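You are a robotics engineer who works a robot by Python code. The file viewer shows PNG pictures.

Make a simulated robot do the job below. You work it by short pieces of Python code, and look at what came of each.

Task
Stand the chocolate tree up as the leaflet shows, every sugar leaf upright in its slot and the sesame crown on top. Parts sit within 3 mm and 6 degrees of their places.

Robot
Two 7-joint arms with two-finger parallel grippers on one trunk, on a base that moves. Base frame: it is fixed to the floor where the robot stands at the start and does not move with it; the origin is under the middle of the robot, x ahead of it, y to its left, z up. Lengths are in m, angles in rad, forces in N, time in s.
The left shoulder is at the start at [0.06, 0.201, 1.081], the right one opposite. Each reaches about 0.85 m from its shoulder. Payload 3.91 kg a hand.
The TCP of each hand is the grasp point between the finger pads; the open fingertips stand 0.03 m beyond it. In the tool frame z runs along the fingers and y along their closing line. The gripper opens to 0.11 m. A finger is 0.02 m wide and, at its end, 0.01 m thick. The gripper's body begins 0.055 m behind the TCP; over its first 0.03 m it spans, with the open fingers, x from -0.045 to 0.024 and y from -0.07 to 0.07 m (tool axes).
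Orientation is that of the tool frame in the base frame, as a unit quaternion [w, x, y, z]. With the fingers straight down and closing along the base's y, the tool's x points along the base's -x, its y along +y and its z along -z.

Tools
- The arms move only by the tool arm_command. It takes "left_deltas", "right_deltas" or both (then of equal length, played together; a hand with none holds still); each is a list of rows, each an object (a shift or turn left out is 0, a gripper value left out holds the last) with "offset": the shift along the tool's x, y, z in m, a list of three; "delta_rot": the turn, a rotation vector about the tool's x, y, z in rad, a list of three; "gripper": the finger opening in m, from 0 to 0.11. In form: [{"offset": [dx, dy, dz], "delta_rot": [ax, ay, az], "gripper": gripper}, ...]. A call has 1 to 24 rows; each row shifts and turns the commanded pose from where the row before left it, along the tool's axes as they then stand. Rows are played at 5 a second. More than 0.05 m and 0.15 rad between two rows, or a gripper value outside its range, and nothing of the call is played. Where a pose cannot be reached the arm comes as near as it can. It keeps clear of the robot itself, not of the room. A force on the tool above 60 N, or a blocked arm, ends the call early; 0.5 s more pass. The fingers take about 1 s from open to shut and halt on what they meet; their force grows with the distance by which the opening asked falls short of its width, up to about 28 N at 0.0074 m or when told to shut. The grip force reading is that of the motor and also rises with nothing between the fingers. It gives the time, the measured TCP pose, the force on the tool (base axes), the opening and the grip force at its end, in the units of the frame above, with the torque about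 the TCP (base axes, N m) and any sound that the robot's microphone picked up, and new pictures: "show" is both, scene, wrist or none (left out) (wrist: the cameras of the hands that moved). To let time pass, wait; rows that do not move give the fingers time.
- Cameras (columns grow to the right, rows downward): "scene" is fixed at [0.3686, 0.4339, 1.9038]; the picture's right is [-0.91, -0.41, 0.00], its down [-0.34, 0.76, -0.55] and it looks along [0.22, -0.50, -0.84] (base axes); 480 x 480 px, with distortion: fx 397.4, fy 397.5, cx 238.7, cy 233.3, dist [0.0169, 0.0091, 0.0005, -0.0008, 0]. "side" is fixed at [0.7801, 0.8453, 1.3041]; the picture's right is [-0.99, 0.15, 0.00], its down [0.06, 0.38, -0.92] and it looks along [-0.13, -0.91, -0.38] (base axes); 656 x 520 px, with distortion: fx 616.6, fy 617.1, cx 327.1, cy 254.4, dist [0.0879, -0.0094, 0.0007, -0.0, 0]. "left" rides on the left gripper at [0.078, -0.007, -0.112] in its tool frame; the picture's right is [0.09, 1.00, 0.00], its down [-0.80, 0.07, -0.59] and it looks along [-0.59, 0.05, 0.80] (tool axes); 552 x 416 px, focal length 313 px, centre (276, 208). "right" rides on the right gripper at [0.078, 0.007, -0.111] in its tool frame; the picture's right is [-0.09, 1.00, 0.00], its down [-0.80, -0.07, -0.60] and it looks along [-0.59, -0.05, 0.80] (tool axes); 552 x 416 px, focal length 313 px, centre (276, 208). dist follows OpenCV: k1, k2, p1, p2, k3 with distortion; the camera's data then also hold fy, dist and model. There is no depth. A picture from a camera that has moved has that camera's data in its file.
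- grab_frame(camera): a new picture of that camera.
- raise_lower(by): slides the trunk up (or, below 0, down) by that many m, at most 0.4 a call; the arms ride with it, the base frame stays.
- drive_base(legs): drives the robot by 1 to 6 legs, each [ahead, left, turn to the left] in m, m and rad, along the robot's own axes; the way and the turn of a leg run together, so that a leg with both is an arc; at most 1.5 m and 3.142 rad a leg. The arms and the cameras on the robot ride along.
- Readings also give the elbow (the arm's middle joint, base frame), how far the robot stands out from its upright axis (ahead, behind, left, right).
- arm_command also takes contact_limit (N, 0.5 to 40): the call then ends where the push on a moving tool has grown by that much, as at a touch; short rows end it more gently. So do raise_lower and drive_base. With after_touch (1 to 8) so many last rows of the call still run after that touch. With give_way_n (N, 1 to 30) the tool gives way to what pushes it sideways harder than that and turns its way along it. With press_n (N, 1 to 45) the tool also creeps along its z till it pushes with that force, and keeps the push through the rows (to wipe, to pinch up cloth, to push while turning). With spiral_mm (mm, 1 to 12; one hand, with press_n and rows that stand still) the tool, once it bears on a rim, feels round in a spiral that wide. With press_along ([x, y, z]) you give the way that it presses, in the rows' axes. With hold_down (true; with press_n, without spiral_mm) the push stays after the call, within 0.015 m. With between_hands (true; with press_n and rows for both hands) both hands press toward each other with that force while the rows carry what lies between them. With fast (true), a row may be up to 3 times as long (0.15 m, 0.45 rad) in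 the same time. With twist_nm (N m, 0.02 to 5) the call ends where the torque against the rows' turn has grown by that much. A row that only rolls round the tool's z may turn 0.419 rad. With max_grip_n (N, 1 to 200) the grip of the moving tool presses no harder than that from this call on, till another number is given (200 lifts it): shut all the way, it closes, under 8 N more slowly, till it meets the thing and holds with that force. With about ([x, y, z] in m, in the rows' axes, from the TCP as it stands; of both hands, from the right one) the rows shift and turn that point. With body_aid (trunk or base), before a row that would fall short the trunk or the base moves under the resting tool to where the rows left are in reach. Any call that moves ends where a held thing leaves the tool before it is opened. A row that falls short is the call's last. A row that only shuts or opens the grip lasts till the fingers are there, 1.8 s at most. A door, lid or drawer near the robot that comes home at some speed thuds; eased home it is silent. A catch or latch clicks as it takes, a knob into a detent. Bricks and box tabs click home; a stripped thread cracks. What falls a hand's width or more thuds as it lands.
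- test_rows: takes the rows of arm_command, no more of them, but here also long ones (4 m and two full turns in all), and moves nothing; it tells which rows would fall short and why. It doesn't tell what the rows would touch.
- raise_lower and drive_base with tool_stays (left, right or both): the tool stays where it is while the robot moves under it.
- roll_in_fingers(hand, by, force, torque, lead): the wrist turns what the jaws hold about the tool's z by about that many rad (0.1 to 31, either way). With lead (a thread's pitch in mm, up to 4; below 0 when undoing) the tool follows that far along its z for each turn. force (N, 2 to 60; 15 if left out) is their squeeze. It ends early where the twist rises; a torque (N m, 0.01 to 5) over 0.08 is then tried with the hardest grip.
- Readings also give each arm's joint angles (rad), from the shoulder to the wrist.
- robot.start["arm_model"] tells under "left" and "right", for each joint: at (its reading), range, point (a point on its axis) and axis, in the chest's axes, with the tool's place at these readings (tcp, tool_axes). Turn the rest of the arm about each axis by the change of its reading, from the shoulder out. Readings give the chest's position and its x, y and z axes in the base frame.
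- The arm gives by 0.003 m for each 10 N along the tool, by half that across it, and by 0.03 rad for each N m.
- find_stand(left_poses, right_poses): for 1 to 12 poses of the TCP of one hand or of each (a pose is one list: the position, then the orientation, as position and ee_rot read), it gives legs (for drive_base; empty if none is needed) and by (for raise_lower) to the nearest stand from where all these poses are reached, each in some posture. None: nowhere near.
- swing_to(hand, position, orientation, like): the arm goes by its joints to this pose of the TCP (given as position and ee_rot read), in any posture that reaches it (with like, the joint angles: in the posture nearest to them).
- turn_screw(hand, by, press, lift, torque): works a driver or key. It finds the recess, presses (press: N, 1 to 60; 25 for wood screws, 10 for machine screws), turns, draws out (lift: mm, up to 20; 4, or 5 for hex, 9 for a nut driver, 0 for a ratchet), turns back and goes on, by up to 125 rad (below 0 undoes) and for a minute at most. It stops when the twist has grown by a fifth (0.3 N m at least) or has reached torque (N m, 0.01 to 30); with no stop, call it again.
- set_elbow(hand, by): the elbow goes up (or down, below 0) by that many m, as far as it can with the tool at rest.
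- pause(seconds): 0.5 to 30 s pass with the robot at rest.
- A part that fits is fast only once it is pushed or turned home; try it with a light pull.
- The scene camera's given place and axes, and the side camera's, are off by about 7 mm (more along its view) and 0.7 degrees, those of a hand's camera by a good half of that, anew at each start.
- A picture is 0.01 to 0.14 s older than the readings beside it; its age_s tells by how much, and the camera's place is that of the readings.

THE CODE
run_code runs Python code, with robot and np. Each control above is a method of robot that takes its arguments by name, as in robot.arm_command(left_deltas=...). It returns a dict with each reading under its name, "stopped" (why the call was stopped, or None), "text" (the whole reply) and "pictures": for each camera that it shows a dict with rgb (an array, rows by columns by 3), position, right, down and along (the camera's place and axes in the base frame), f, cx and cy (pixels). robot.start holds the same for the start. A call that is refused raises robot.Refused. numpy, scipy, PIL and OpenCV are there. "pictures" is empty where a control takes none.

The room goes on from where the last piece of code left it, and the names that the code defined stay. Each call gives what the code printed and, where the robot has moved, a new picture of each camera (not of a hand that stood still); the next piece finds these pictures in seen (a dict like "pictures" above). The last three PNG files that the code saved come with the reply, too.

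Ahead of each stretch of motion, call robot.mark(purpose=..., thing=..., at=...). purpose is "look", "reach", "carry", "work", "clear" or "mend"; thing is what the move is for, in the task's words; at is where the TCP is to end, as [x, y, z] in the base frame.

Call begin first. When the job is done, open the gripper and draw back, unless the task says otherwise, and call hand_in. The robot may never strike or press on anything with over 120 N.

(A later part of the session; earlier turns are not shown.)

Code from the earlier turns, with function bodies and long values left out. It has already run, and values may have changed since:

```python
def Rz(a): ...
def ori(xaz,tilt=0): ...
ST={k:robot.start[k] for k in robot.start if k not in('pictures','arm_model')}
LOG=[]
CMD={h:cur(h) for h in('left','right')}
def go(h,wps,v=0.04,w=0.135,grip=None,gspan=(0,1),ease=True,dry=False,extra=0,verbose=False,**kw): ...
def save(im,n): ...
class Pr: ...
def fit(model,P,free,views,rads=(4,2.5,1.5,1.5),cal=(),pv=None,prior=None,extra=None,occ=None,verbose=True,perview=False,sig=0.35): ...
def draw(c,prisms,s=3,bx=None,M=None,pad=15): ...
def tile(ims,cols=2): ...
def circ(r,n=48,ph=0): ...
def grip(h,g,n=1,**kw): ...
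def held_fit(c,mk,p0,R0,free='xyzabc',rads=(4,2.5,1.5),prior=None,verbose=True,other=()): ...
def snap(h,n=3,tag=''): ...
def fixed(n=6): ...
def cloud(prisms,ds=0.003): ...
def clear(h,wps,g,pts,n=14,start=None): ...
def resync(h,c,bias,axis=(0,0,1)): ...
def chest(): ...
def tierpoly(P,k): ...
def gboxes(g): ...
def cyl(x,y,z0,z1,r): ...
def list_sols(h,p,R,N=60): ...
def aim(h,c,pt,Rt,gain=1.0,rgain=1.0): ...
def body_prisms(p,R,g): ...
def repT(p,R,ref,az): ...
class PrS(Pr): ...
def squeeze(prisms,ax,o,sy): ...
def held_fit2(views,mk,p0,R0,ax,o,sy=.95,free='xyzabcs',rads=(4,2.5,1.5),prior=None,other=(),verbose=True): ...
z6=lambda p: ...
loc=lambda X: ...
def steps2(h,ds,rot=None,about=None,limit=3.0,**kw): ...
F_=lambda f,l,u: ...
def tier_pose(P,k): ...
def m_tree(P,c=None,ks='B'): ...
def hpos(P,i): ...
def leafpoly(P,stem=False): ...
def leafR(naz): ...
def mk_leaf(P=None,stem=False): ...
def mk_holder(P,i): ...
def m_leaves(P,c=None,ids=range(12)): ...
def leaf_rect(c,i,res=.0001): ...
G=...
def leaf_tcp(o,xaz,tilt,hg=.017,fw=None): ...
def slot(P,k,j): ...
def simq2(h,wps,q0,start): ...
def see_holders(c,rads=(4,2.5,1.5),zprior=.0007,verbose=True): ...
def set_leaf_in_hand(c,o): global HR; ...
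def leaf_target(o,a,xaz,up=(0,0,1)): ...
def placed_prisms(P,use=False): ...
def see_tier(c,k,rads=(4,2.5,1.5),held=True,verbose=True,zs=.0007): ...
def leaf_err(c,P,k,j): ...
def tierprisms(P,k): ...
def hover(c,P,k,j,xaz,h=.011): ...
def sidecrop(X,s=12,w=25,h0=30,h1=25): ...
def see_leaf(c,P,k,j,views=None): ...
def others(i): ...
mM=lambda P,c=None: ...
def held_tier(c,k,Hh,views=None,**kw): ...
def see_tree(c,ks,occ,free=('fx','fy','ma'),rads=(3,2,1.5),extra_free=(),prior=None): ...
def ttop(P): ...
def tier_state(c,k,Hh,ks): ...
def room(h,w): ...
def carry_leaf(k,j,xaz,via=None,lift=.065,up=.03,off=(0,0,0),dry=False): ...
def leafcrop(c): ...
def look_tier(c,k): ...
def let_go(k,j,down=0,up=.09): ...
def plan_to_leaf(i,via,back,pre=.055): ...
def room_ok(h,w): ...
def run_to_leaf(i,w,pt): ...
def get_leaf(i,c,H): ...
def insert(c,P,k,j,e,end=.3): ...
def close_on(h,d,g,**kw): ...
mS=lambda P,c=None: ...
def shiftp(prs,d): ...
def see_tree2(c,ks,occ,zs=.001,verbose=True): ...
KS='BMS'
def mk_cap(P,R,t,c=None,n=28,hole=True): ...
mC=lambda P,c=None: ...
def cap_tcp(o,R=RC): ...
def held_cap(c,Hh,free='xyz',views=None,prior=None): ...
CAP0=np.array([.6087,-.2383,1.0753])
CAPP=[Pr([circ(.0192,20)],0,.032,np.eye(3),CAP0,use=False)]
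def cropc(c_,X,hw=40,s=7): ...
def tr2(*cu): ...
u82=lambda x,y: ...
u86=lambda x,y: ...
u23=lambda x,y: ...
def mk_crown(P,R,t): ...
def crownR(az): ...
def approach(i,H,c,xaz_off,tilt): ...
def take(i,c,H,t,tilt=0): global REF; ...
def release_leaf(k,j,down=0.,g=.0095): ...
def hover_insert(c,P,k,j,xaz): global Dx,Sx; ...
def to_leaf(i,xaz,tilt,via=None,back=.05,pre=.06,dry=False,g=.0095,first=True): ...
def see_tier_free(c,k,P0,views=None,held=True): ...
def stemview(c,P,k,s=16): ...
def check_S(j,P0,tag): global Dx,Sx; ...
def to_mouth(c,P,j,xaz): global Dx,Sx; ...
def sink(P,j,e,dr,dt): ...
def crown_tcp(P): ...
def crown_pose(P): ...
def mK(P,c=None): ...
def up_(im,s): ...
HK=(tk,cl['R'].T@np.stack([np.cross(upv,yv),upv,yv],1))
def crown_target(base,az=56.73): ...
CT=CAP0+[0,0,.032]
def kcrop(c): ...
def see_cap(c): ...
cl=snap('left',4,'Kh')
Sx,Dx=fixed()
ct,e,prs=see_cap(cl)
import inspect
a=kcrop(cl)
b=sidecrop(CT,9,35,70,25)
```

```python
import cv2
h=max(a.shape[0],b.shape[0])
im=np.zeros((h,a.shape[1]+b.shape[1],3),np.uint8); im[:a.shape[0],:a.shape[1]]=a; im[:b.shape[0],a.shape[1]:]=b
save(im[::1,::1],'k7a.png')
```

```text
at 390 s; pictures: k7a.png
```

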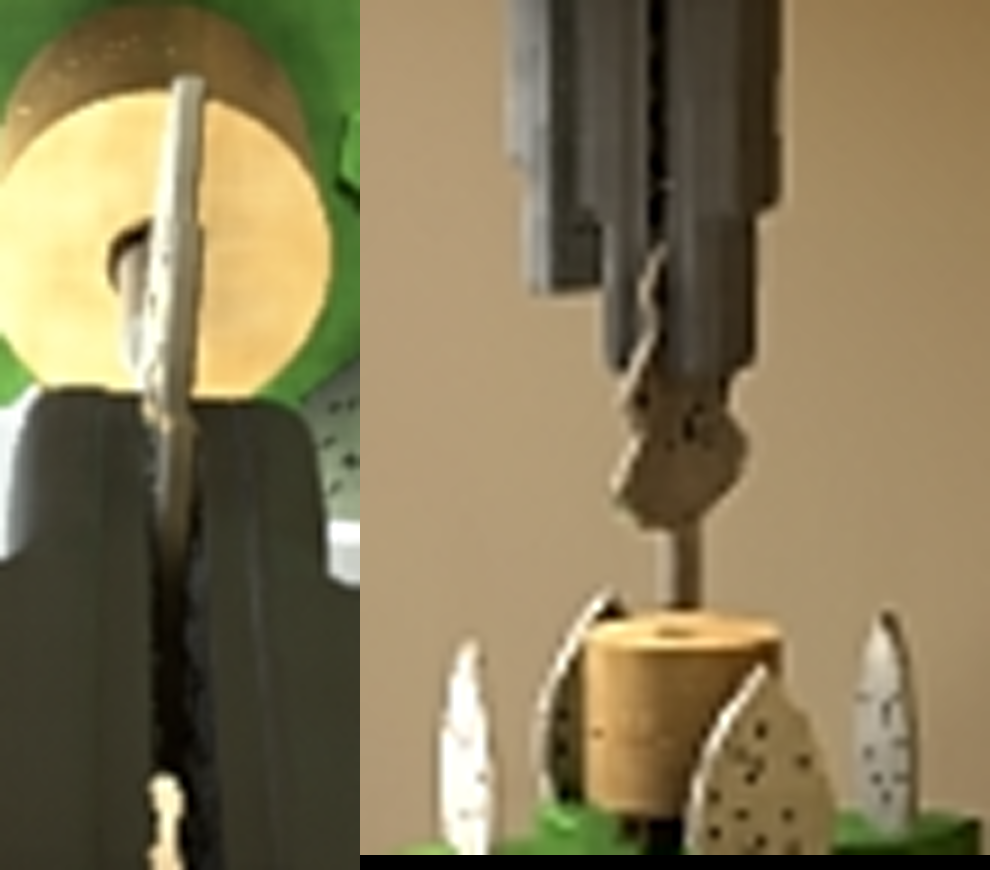

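```python
robot.mark(purpose='carry',thing='sesame crown',at=[0.609,-0.239,1.171])
steps2('left',[[0,.3,-1.2],[0,.3,-1.2]],limit=2.0)
cl=snap('left',4,'Ki'); Sx,Dx=fixed()
print(np.round(cl['tcp'],4),np.round((cl['tcp']-cl['cmd'][0])*1000,2))
ct,e,prs=see_cap(cl)
a=kcrop(cl); b=sidecrop(CT,9,35,70,25)
h=max(a.shape[0],b.shape[0])
im=np.zeros((h,a.shape[1]+b.shape[1],3),np.uint8); im[:a.shape[0],:a.shape[1]]=a; im[:b.shape[0],a.shape[1]:]=b
save(im,'k7b.png')
```

```text
left t 391.1 p [ 0.6101 -0.239   1.1863] err mm [ 1.8 -2.1  0.3] deg [-0.07  0.24 -0.01] F [0.2, 0.7, 0.5] M [0.0, 0.0, 0.01] g 0.0028 11.5 q [-0.92  0.63 -0.55  1.18 -0.    1.56  1.36] el [0.3187, -0.1207, 1.3979] stop None
snap 168 left Ki cam in tool [  77.6    -6.46 -110.91]
   fused - cmd [ 1.92 -1.9   0.34] [-0.    0.13 -0.01]
[ 0.6102 -0.2388  1.1863] [ 1.92 -1.9   0.34]
x=0.0003(0.0001) y=-0.0004(0.0001) z=-0.0008(0.0003)
  view 168 625 med 0.41 
x=0.0007(0.0001) y=-0.0003(0.0002)
  view 168 37 med 0.15 
peg tip - hole: world [ 0.84 -0.14  1.98]  along/across plane [ 0.34 -0.78] lean [ 0.07 -0.1 ] plane az 56.72
at 391 s; pictures: scene, side, k7b.png
```

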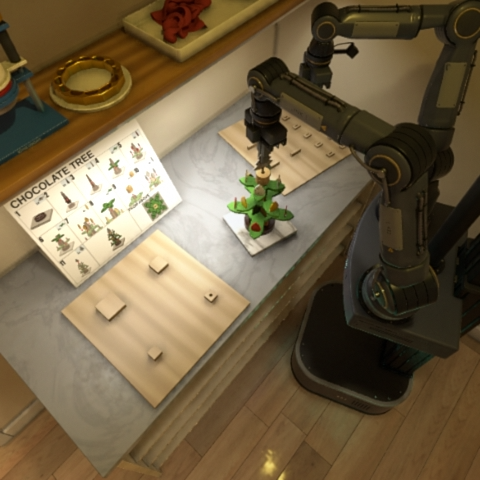

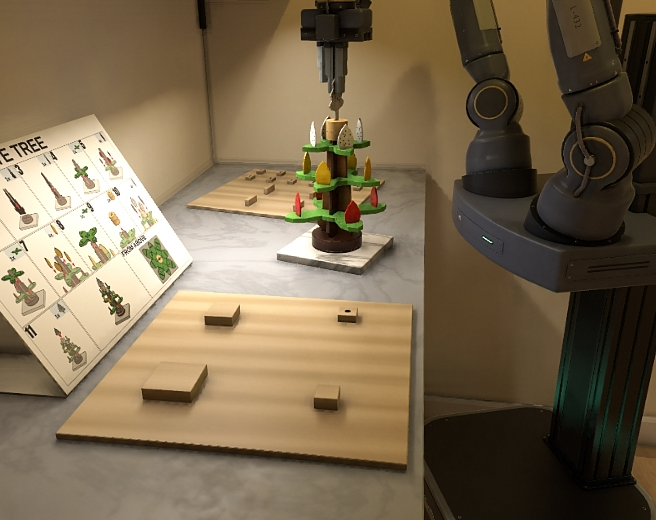

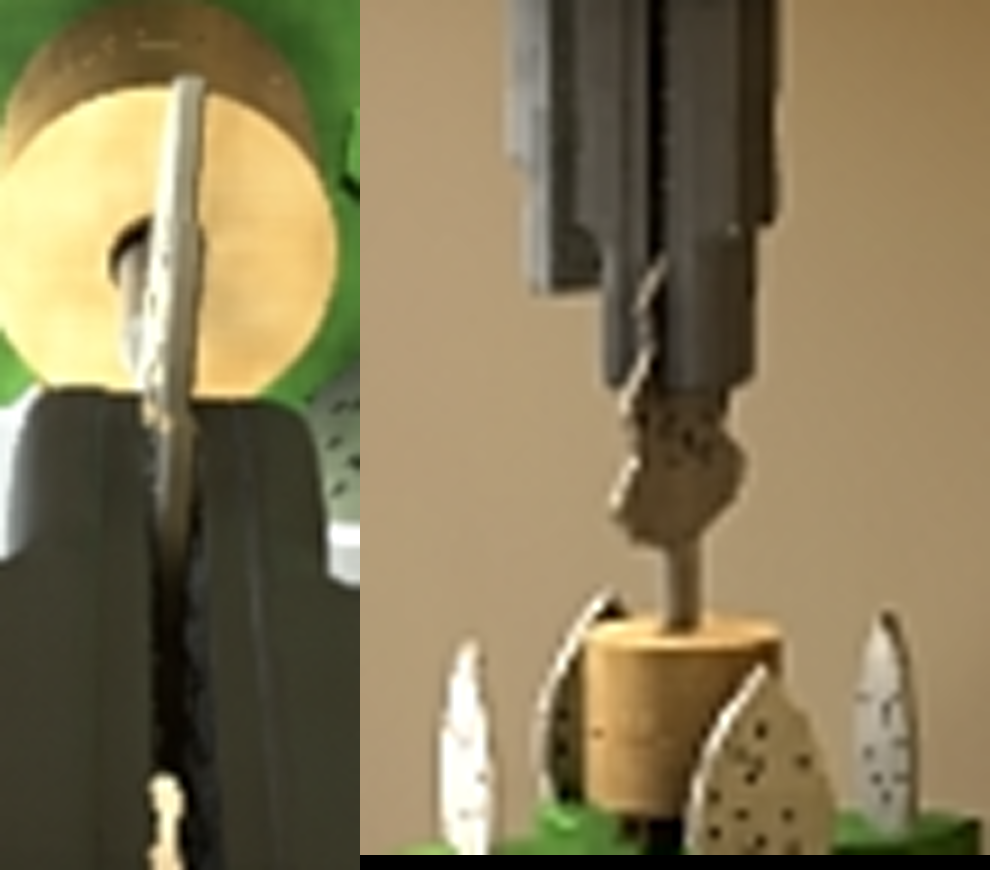

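```python
steps2('left',[[-.3,0,-1.2],[-.2,0,-1.3]]+[[0,0,-1.5]]*7+[[0,0,-1.0]]*5,limit=2.0)
cl=snap('left',4,'Kj'); Sx,Dx=fixed()
print(np.round(cl['tcp'],4),np.round((cl['tcp']-cl['cmd'][0])*1000,2))
ct,e,prs=see_cap(cl)
a=kcrop(cl); b=sidecrop(CT,9,35,70,25)
h=max(a.shape[0],b.shape[0])
im=np.zeros((h,a.shape[1]+b.shape[1],3),np.uint8); im[:a.shape[0],:a.shape[1]]=a; im[:b.shape[0],a.shape[1]:]=b
save(im,'k7c.png')
```

```text
left t 394.4 p [ 0.6089 -0.2391  1.1723] err mm [ 1.1 -2.2  4.3] deg [-0.01  0.14 -0.01] F [-0.1, -0.2, -0.4] M [0.02, -0.02, 0.0] g 0.0028 11.9 q [-0.92  0.63 -0.55  1.23 -0.    1.51  1.37] el [0.3153, -0.123, 1.3986] stop stopped in row 14 (left hand): the force on the tool changed by as much as was asked; the commanded pose now lies on the row's line, as far along as the tool got
stopped in row 14 (left hand): the force on the tool changed by as much as was asked; the commanded pose now lies on the row's line, as far along as the tool got
snap 169 left Kj cam in tool [  77.33   -7.23 -110.34]
   fused - cmd [ 1.53 -2.18  3.98] [-0.    0.05  0.03]
[ 0.6093 -0.2391  1.172 ] [ 1.53 -2.18  3.98]
x=0.0007(0.0001) y=-0.0009(0.0001) z=-0.0005(0.0002)
  view 169 671 med 0.41 
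x=0.0010(0.0001) y=-0.0000(0.0002)
  view 169 39 med 0.15 
peg tip - hole: world [ -0.19  -0.69 -12.68]  along/across plane [-0.68 -0.22] lean [ 0.03 -0.04] plane az 56.76
at 394 s; pictures: scene, left, side, k7c.png
```

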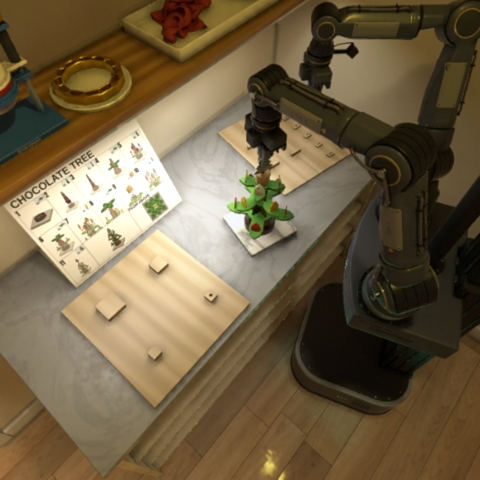

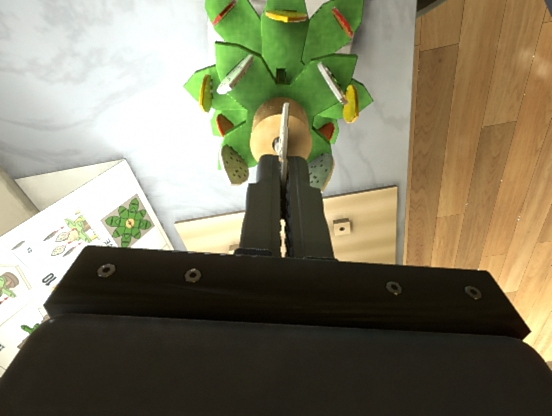

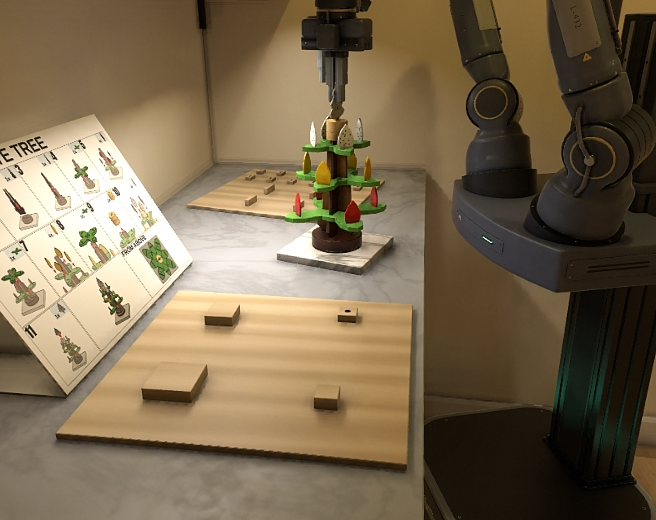

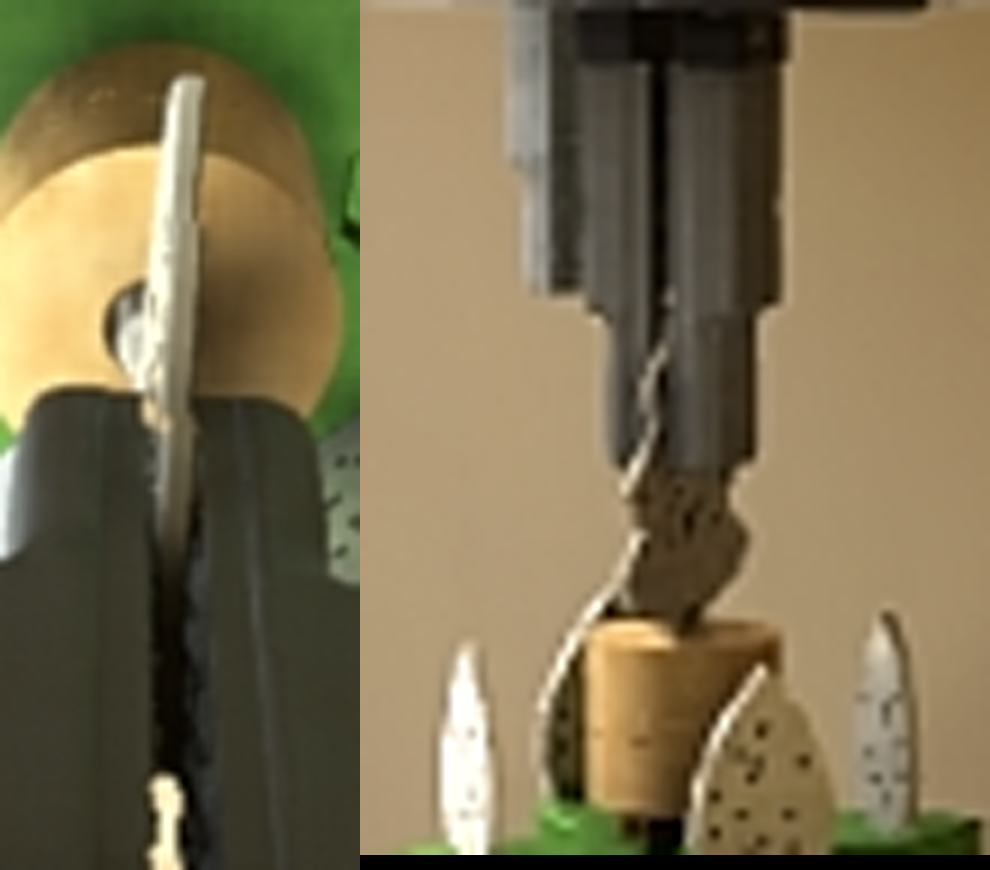

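```python
resync('left',cl,np.array([1.5,-2.1,0.4])/1000)
print(CMD['left'][0])
robot.mark(purpose='clear',thing='sesame crown',at=[0.609,-0.239,1.235])
grip('left',.02,2)
cl=snap('left',4,'Ko'); Sx,Dx=fixed()
a=kcrop(cl); b=sidecrop(CT,9,35,70,25)
h=max(a.shape[0],b.shape[0])
im=np.zeros((h,a.shape[1]+b.shape[1],3),np.uint8); im[:a.shape[0],:a.shape[1]]=a; im[:b.shape[0],a.shape[1]:]=b
save(im,'k7d.png')
```

```text
[ 0.6078 -0.2369  1.1716]
left t 395.3 p [ 0.6093 -0.2382  1.1728] err mm [ 1.5 -1.3  1.2] deg [-0.01  0.14 -0.01] F [0.4, 0.0, 0.3] M [-0.04, 0.0, 0.0] g 0.0197 0.1 q [-0.92  0.63 -0.55  1.23 -0.    1.51  1.36] el [0.3179, -0.1205, 1.3949] stop None
snap 170 left Ko cam in tool [  77.6    -7.53 -109.44]
   fused - cmd [ 1.92 -1.44  0.45] [0.02 0.08 0.03]
at 395 s; pictures: scene, left, side, k7d.png
```

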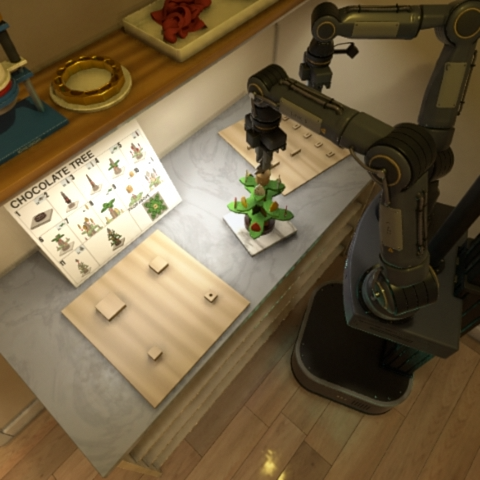

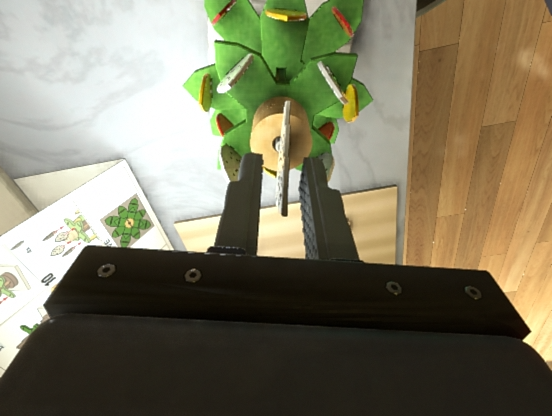

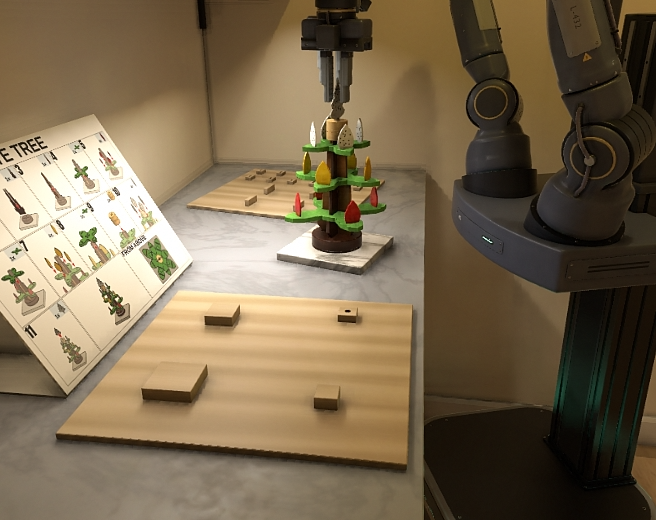

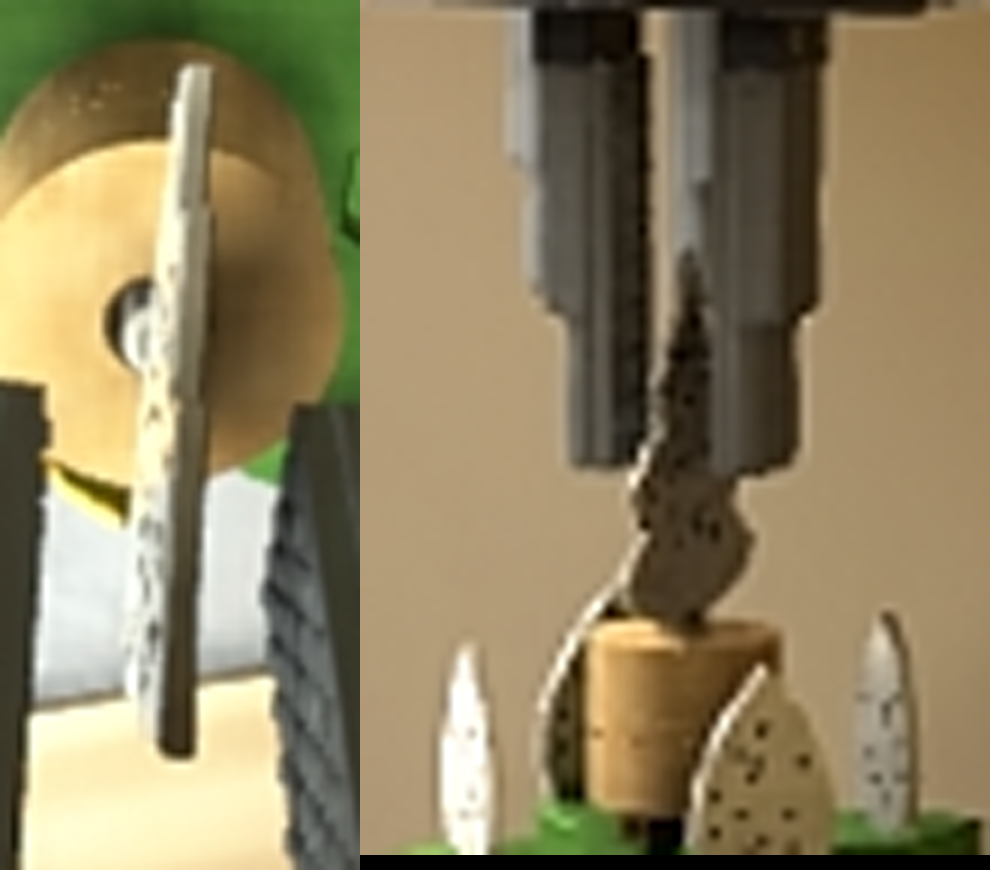

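```python
R0=crownR(56.75); print(np.round(R0,3))
p0=cl['tcp']+cl['R']@HK[0]; print(p0, np.round(cl['R']@HK[1],3))
R0=cl['R']@HK[1]
mk=lambda R,t: mk_crown(G,R,t)
out=held_fit(cl,mk,p0,R0,free='xyabc',rads=(4,2.5,1.5),prior={'x':(0,.001),'y':(0,.001),'a':(0,3),'b':(0,3),'c':(0,3)})
print(out)
```

```text
[[-0.548  0.    -0.836]
 [-0.836  0.     0.548]
 [ 0.     1.     0.   ]]
[ 0.6098 -0.2383  1.1108] [[-0.548  0.001 -0.836]
 [-0.836 -0.     0.548]
 [ 0.     1.     0.001]]
hx=0.0001(0.0009) hy=0.0004(0.0009) ha=0.9449(0.1337) hb=-0.4813(0.2605) hc=-0.2156(1.2708)
  view 170 122 med 0.43 
(array([ 0.6098, -0.2384,  1.1112]), array([[-0.5552, -0.0145, -0.8316],
       [-0.8317,  0.0057,  0.5551],
       [-0.0033,  0.9999, -0.0152]]))
at 395 s; pictures: none, as the robot has not moved
```

```python
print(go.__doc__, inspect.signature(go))
p,R=CMD['left'][0].copy(),CMD['left'][1].copy()
w=[(p+[0,0,.04],R),(p+[-.002,.008,.062],R),(p+[-.025,.07,.066],R),(np.array([.53,0.0,1.20]),ori(250,0))]
print(np.round(R-ori(236.7,0),3))
try:
    print(go('left',w,v=.04,dry=True))
except Exception as e:
    print('err',e)
KP=mk_crown(G,out[1],out[0])
pts=np.concatenate([cloud(KP),cloud(CAPP),cloud(placed_prisms())]) if True else None
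print(clear('left',w,.02,pts,n=30))
print(room('left',w))
```

```text
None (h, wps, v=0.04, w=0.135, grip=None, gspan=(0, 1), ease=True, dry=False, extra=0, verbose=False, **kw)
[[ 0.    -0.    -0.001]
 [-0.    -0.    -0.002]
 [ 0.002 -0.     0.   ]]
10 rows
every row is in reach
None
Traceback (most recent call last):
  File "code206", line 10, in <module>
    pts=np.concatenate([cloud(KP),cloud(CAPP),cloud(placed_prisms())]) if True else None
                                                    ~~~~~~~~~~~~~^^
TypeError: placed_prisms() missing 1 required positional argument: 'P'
at 395 s; pictures: scene, side
```

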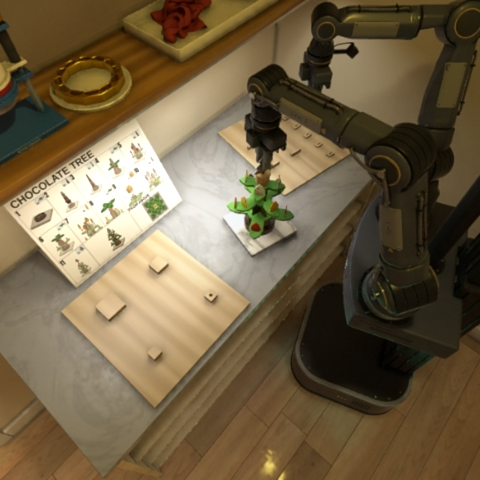

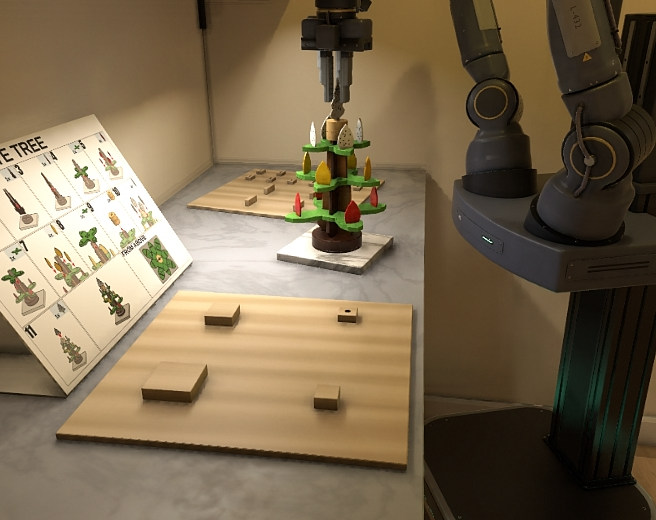

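```python
pts=np.concatenate([cloud(KP),cloud(CAPP),cloud(placed_prisms(G))])
print(pts[:,2].max())
w=[(p+[0,0,.04],R),(p+[-.002,.006,.064],R),(p+[-.03,.06,.07],R),(np.array([.51,-.05,1.21]),R)]
print(clear('left',w,.02,pts,n=30))
print(room('left',w))
print(simq2('left',w,np.array(ST['left_joint angles']),(p,R)))
go('left',w,v=.035,dry=True)
```

```text
1.1812232595312004
clear mm [  7   7   7   7   7   8  15  21  24  27  31  36  43  50  58  65  73  82  88  97 106 112 117 122 127 133 139 145 152 159] worst box 10
None
room: wall 0.54 shelf 0.156
None
(array([-0.9384,  0.0883, -0.6624,  1.5773, -0.281 ,  1.594 ,  1.2153]), 'end [-0.94  0.09 -0.66  1.58 -0.28  1.59  1.22] margin 0.30 elbow t -0.02..0.08 z 1.39 err 0.0002')
10 rows
every row is in reach
at 395 s; pictures: scene, side
```

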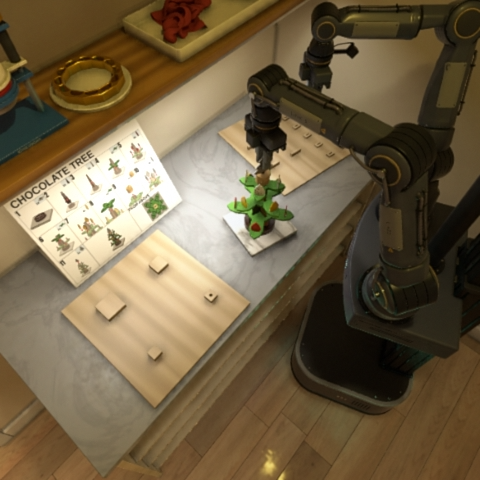

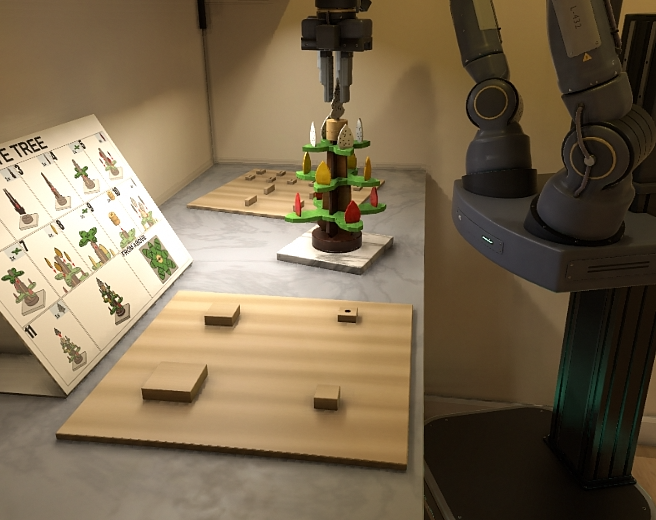

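```python
robot.mark(purpose='clear',thing='sesame crown',at=[0.51,-0.05,1.21])
go('left',w,v=.025,grip=.05,gspan=(0,.4))
cl=snap('left',4,'End'); Sx,Dx=fixed()
b=sidecrop(np.array([CT[0],CT[1],1.03]),4,80,110,95)
print(b.shape)
save(b,'fin1.png')
```

```text
left t 398.3 p [ 0.5107 -0.0486  1.2096] err mm [ 0.7  1.4 -0.4] deg [-0.07  0.24 -0.01] F [0.4, 0.1, 0.1] M [-0.03, 0.03, -0.01] g 0.0497 0.0 q [-0.91  0.08 -0.64  1.58 -0.29  1.6   1.21] el [0.2047, 0.0198, 1.4108] stop None
snap 171 left End cam in tool [  78.61   -7.84 -110.61]
   fused - cmd [ 0.98  0.7  -0.62] [-0.05  0.18  0.04]
(820, 640, 3)
at 398 s; pictures: scene, left, side, fin1.png
```

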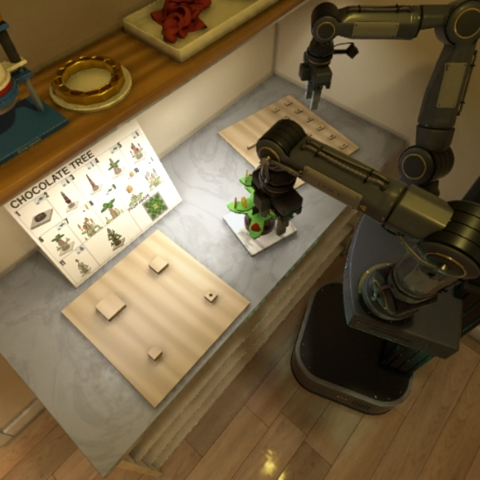

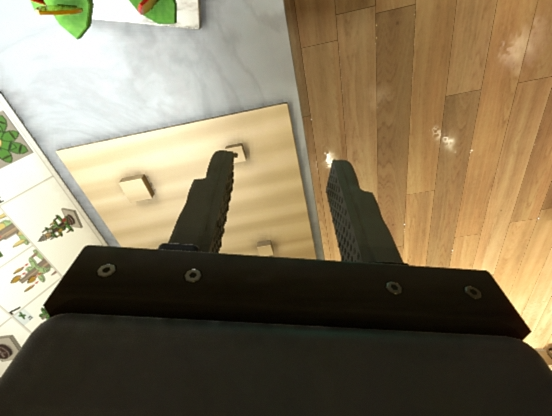

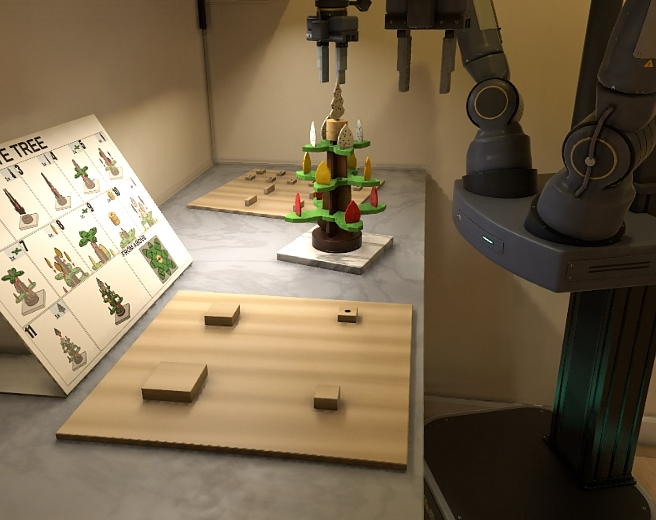

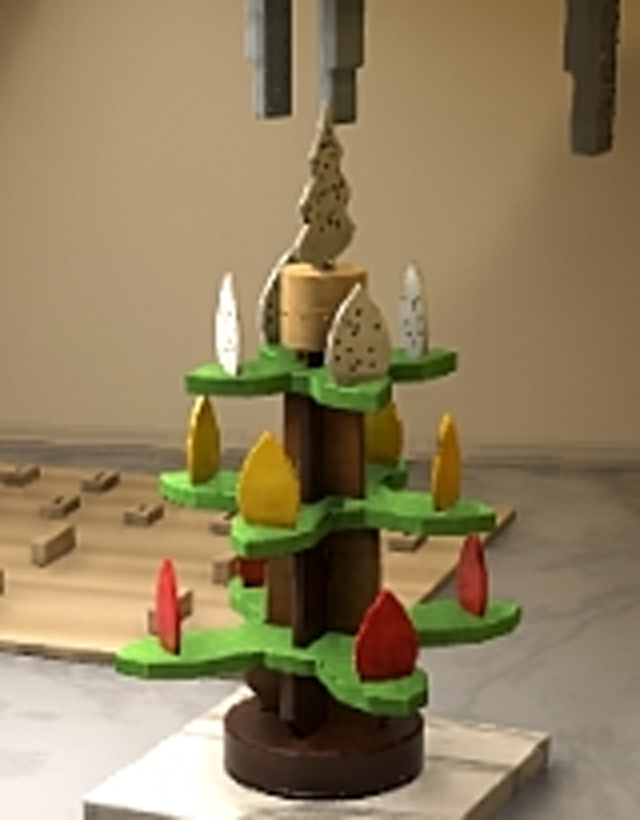

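```python
allp=KP+placed_prisms(G)+CAPP+m_tree(G,ks=KS)
d=draw(Dx,allp,s=4,bx=None)
print(d.shape)
save(d,'fin2.png')
b=sidecrop(CT,9,35,70,25)
save(b,'fin3.png')
o2=held_fit(Dx,mk,out[0],out[1],free='xac',rads=(2,1.5),prior={'x':(0,.001),'a':(0,3),'c':(0,3)})
print(o2)
```

```text
(916, 588, 3)
hx=0.0001(0.0009) ha=0.2490(1.4640) hc=0.2701(2.5045)
  view side 18 med 0.83 
(array([ 0.6097, -0.2385,  1.1112]), array([[-0.5552, -0.0155, -0.8316],
       [-0.8317,  0.012 ,  0.5551],
       [ 0.0014,  0.9998, -0.0195]]))
at 398 s; pictures: fin2.png, fin3.png
```

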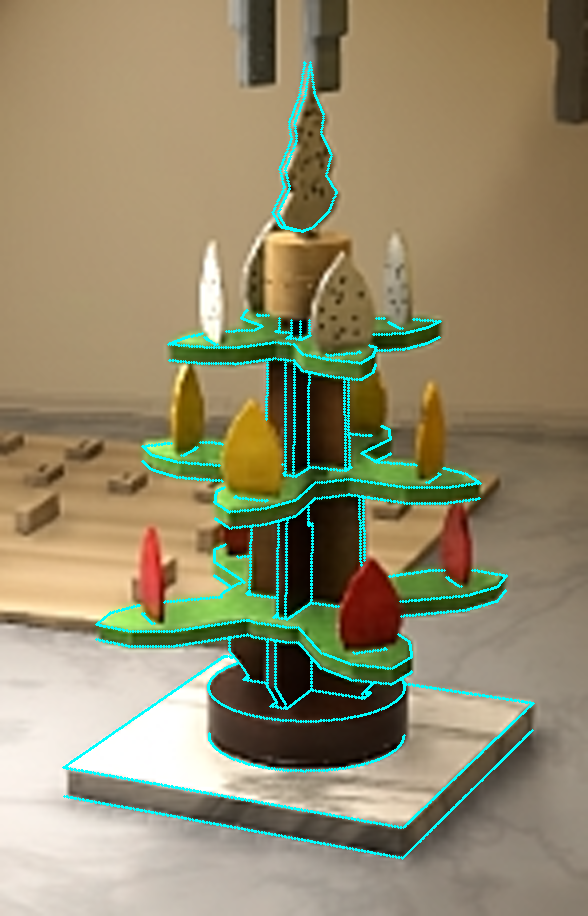

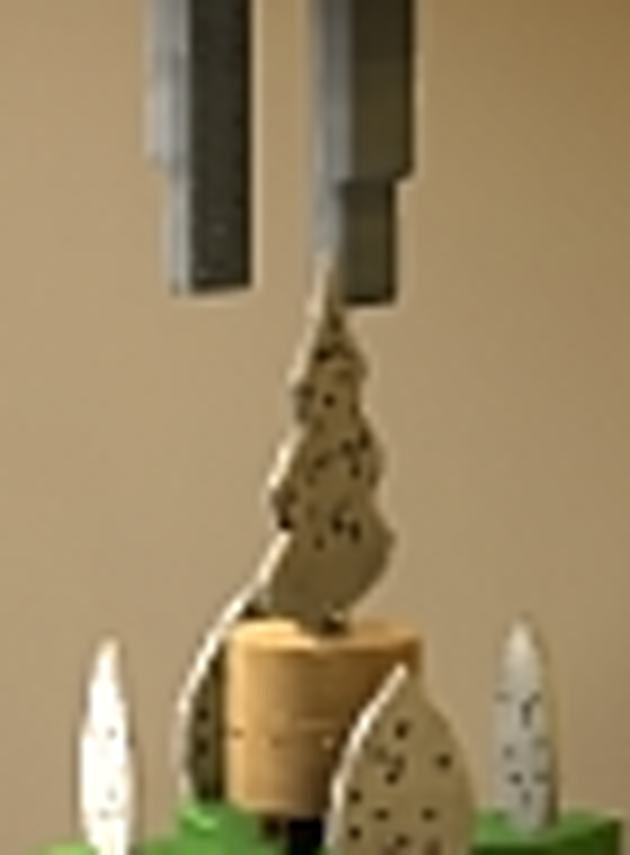

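```python
r=robot.grab_frame(camera='right')['pictures']['right']['rgb']
save(np.ascontiguousarray(r),'fin4.png')
s=seen['side']['rgb']
save(cv2.resize(np.ascontiguousarray(s[225:385,30:195]),None,fx=5,fy=5,interpolation=cv2.INTER_CUBIC),'fin5.png')
```

```text
at 398 s; pictures: fin4.png, fin5.png
```

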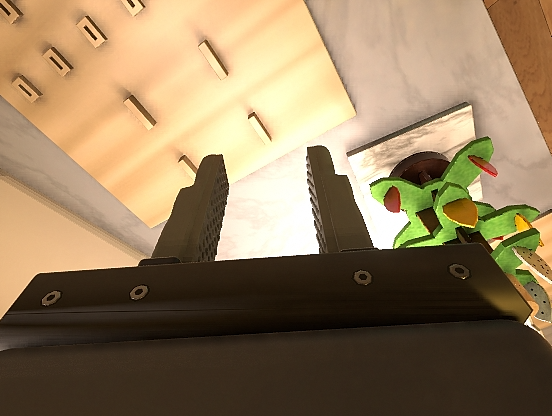

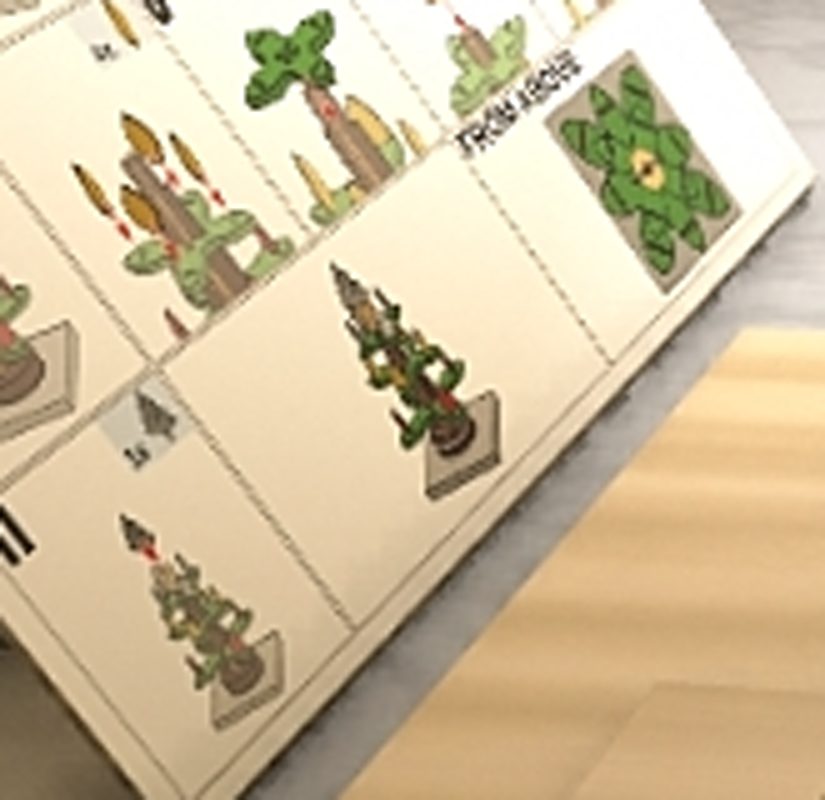

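Request:
hand_in()

```text
Handed in.
```

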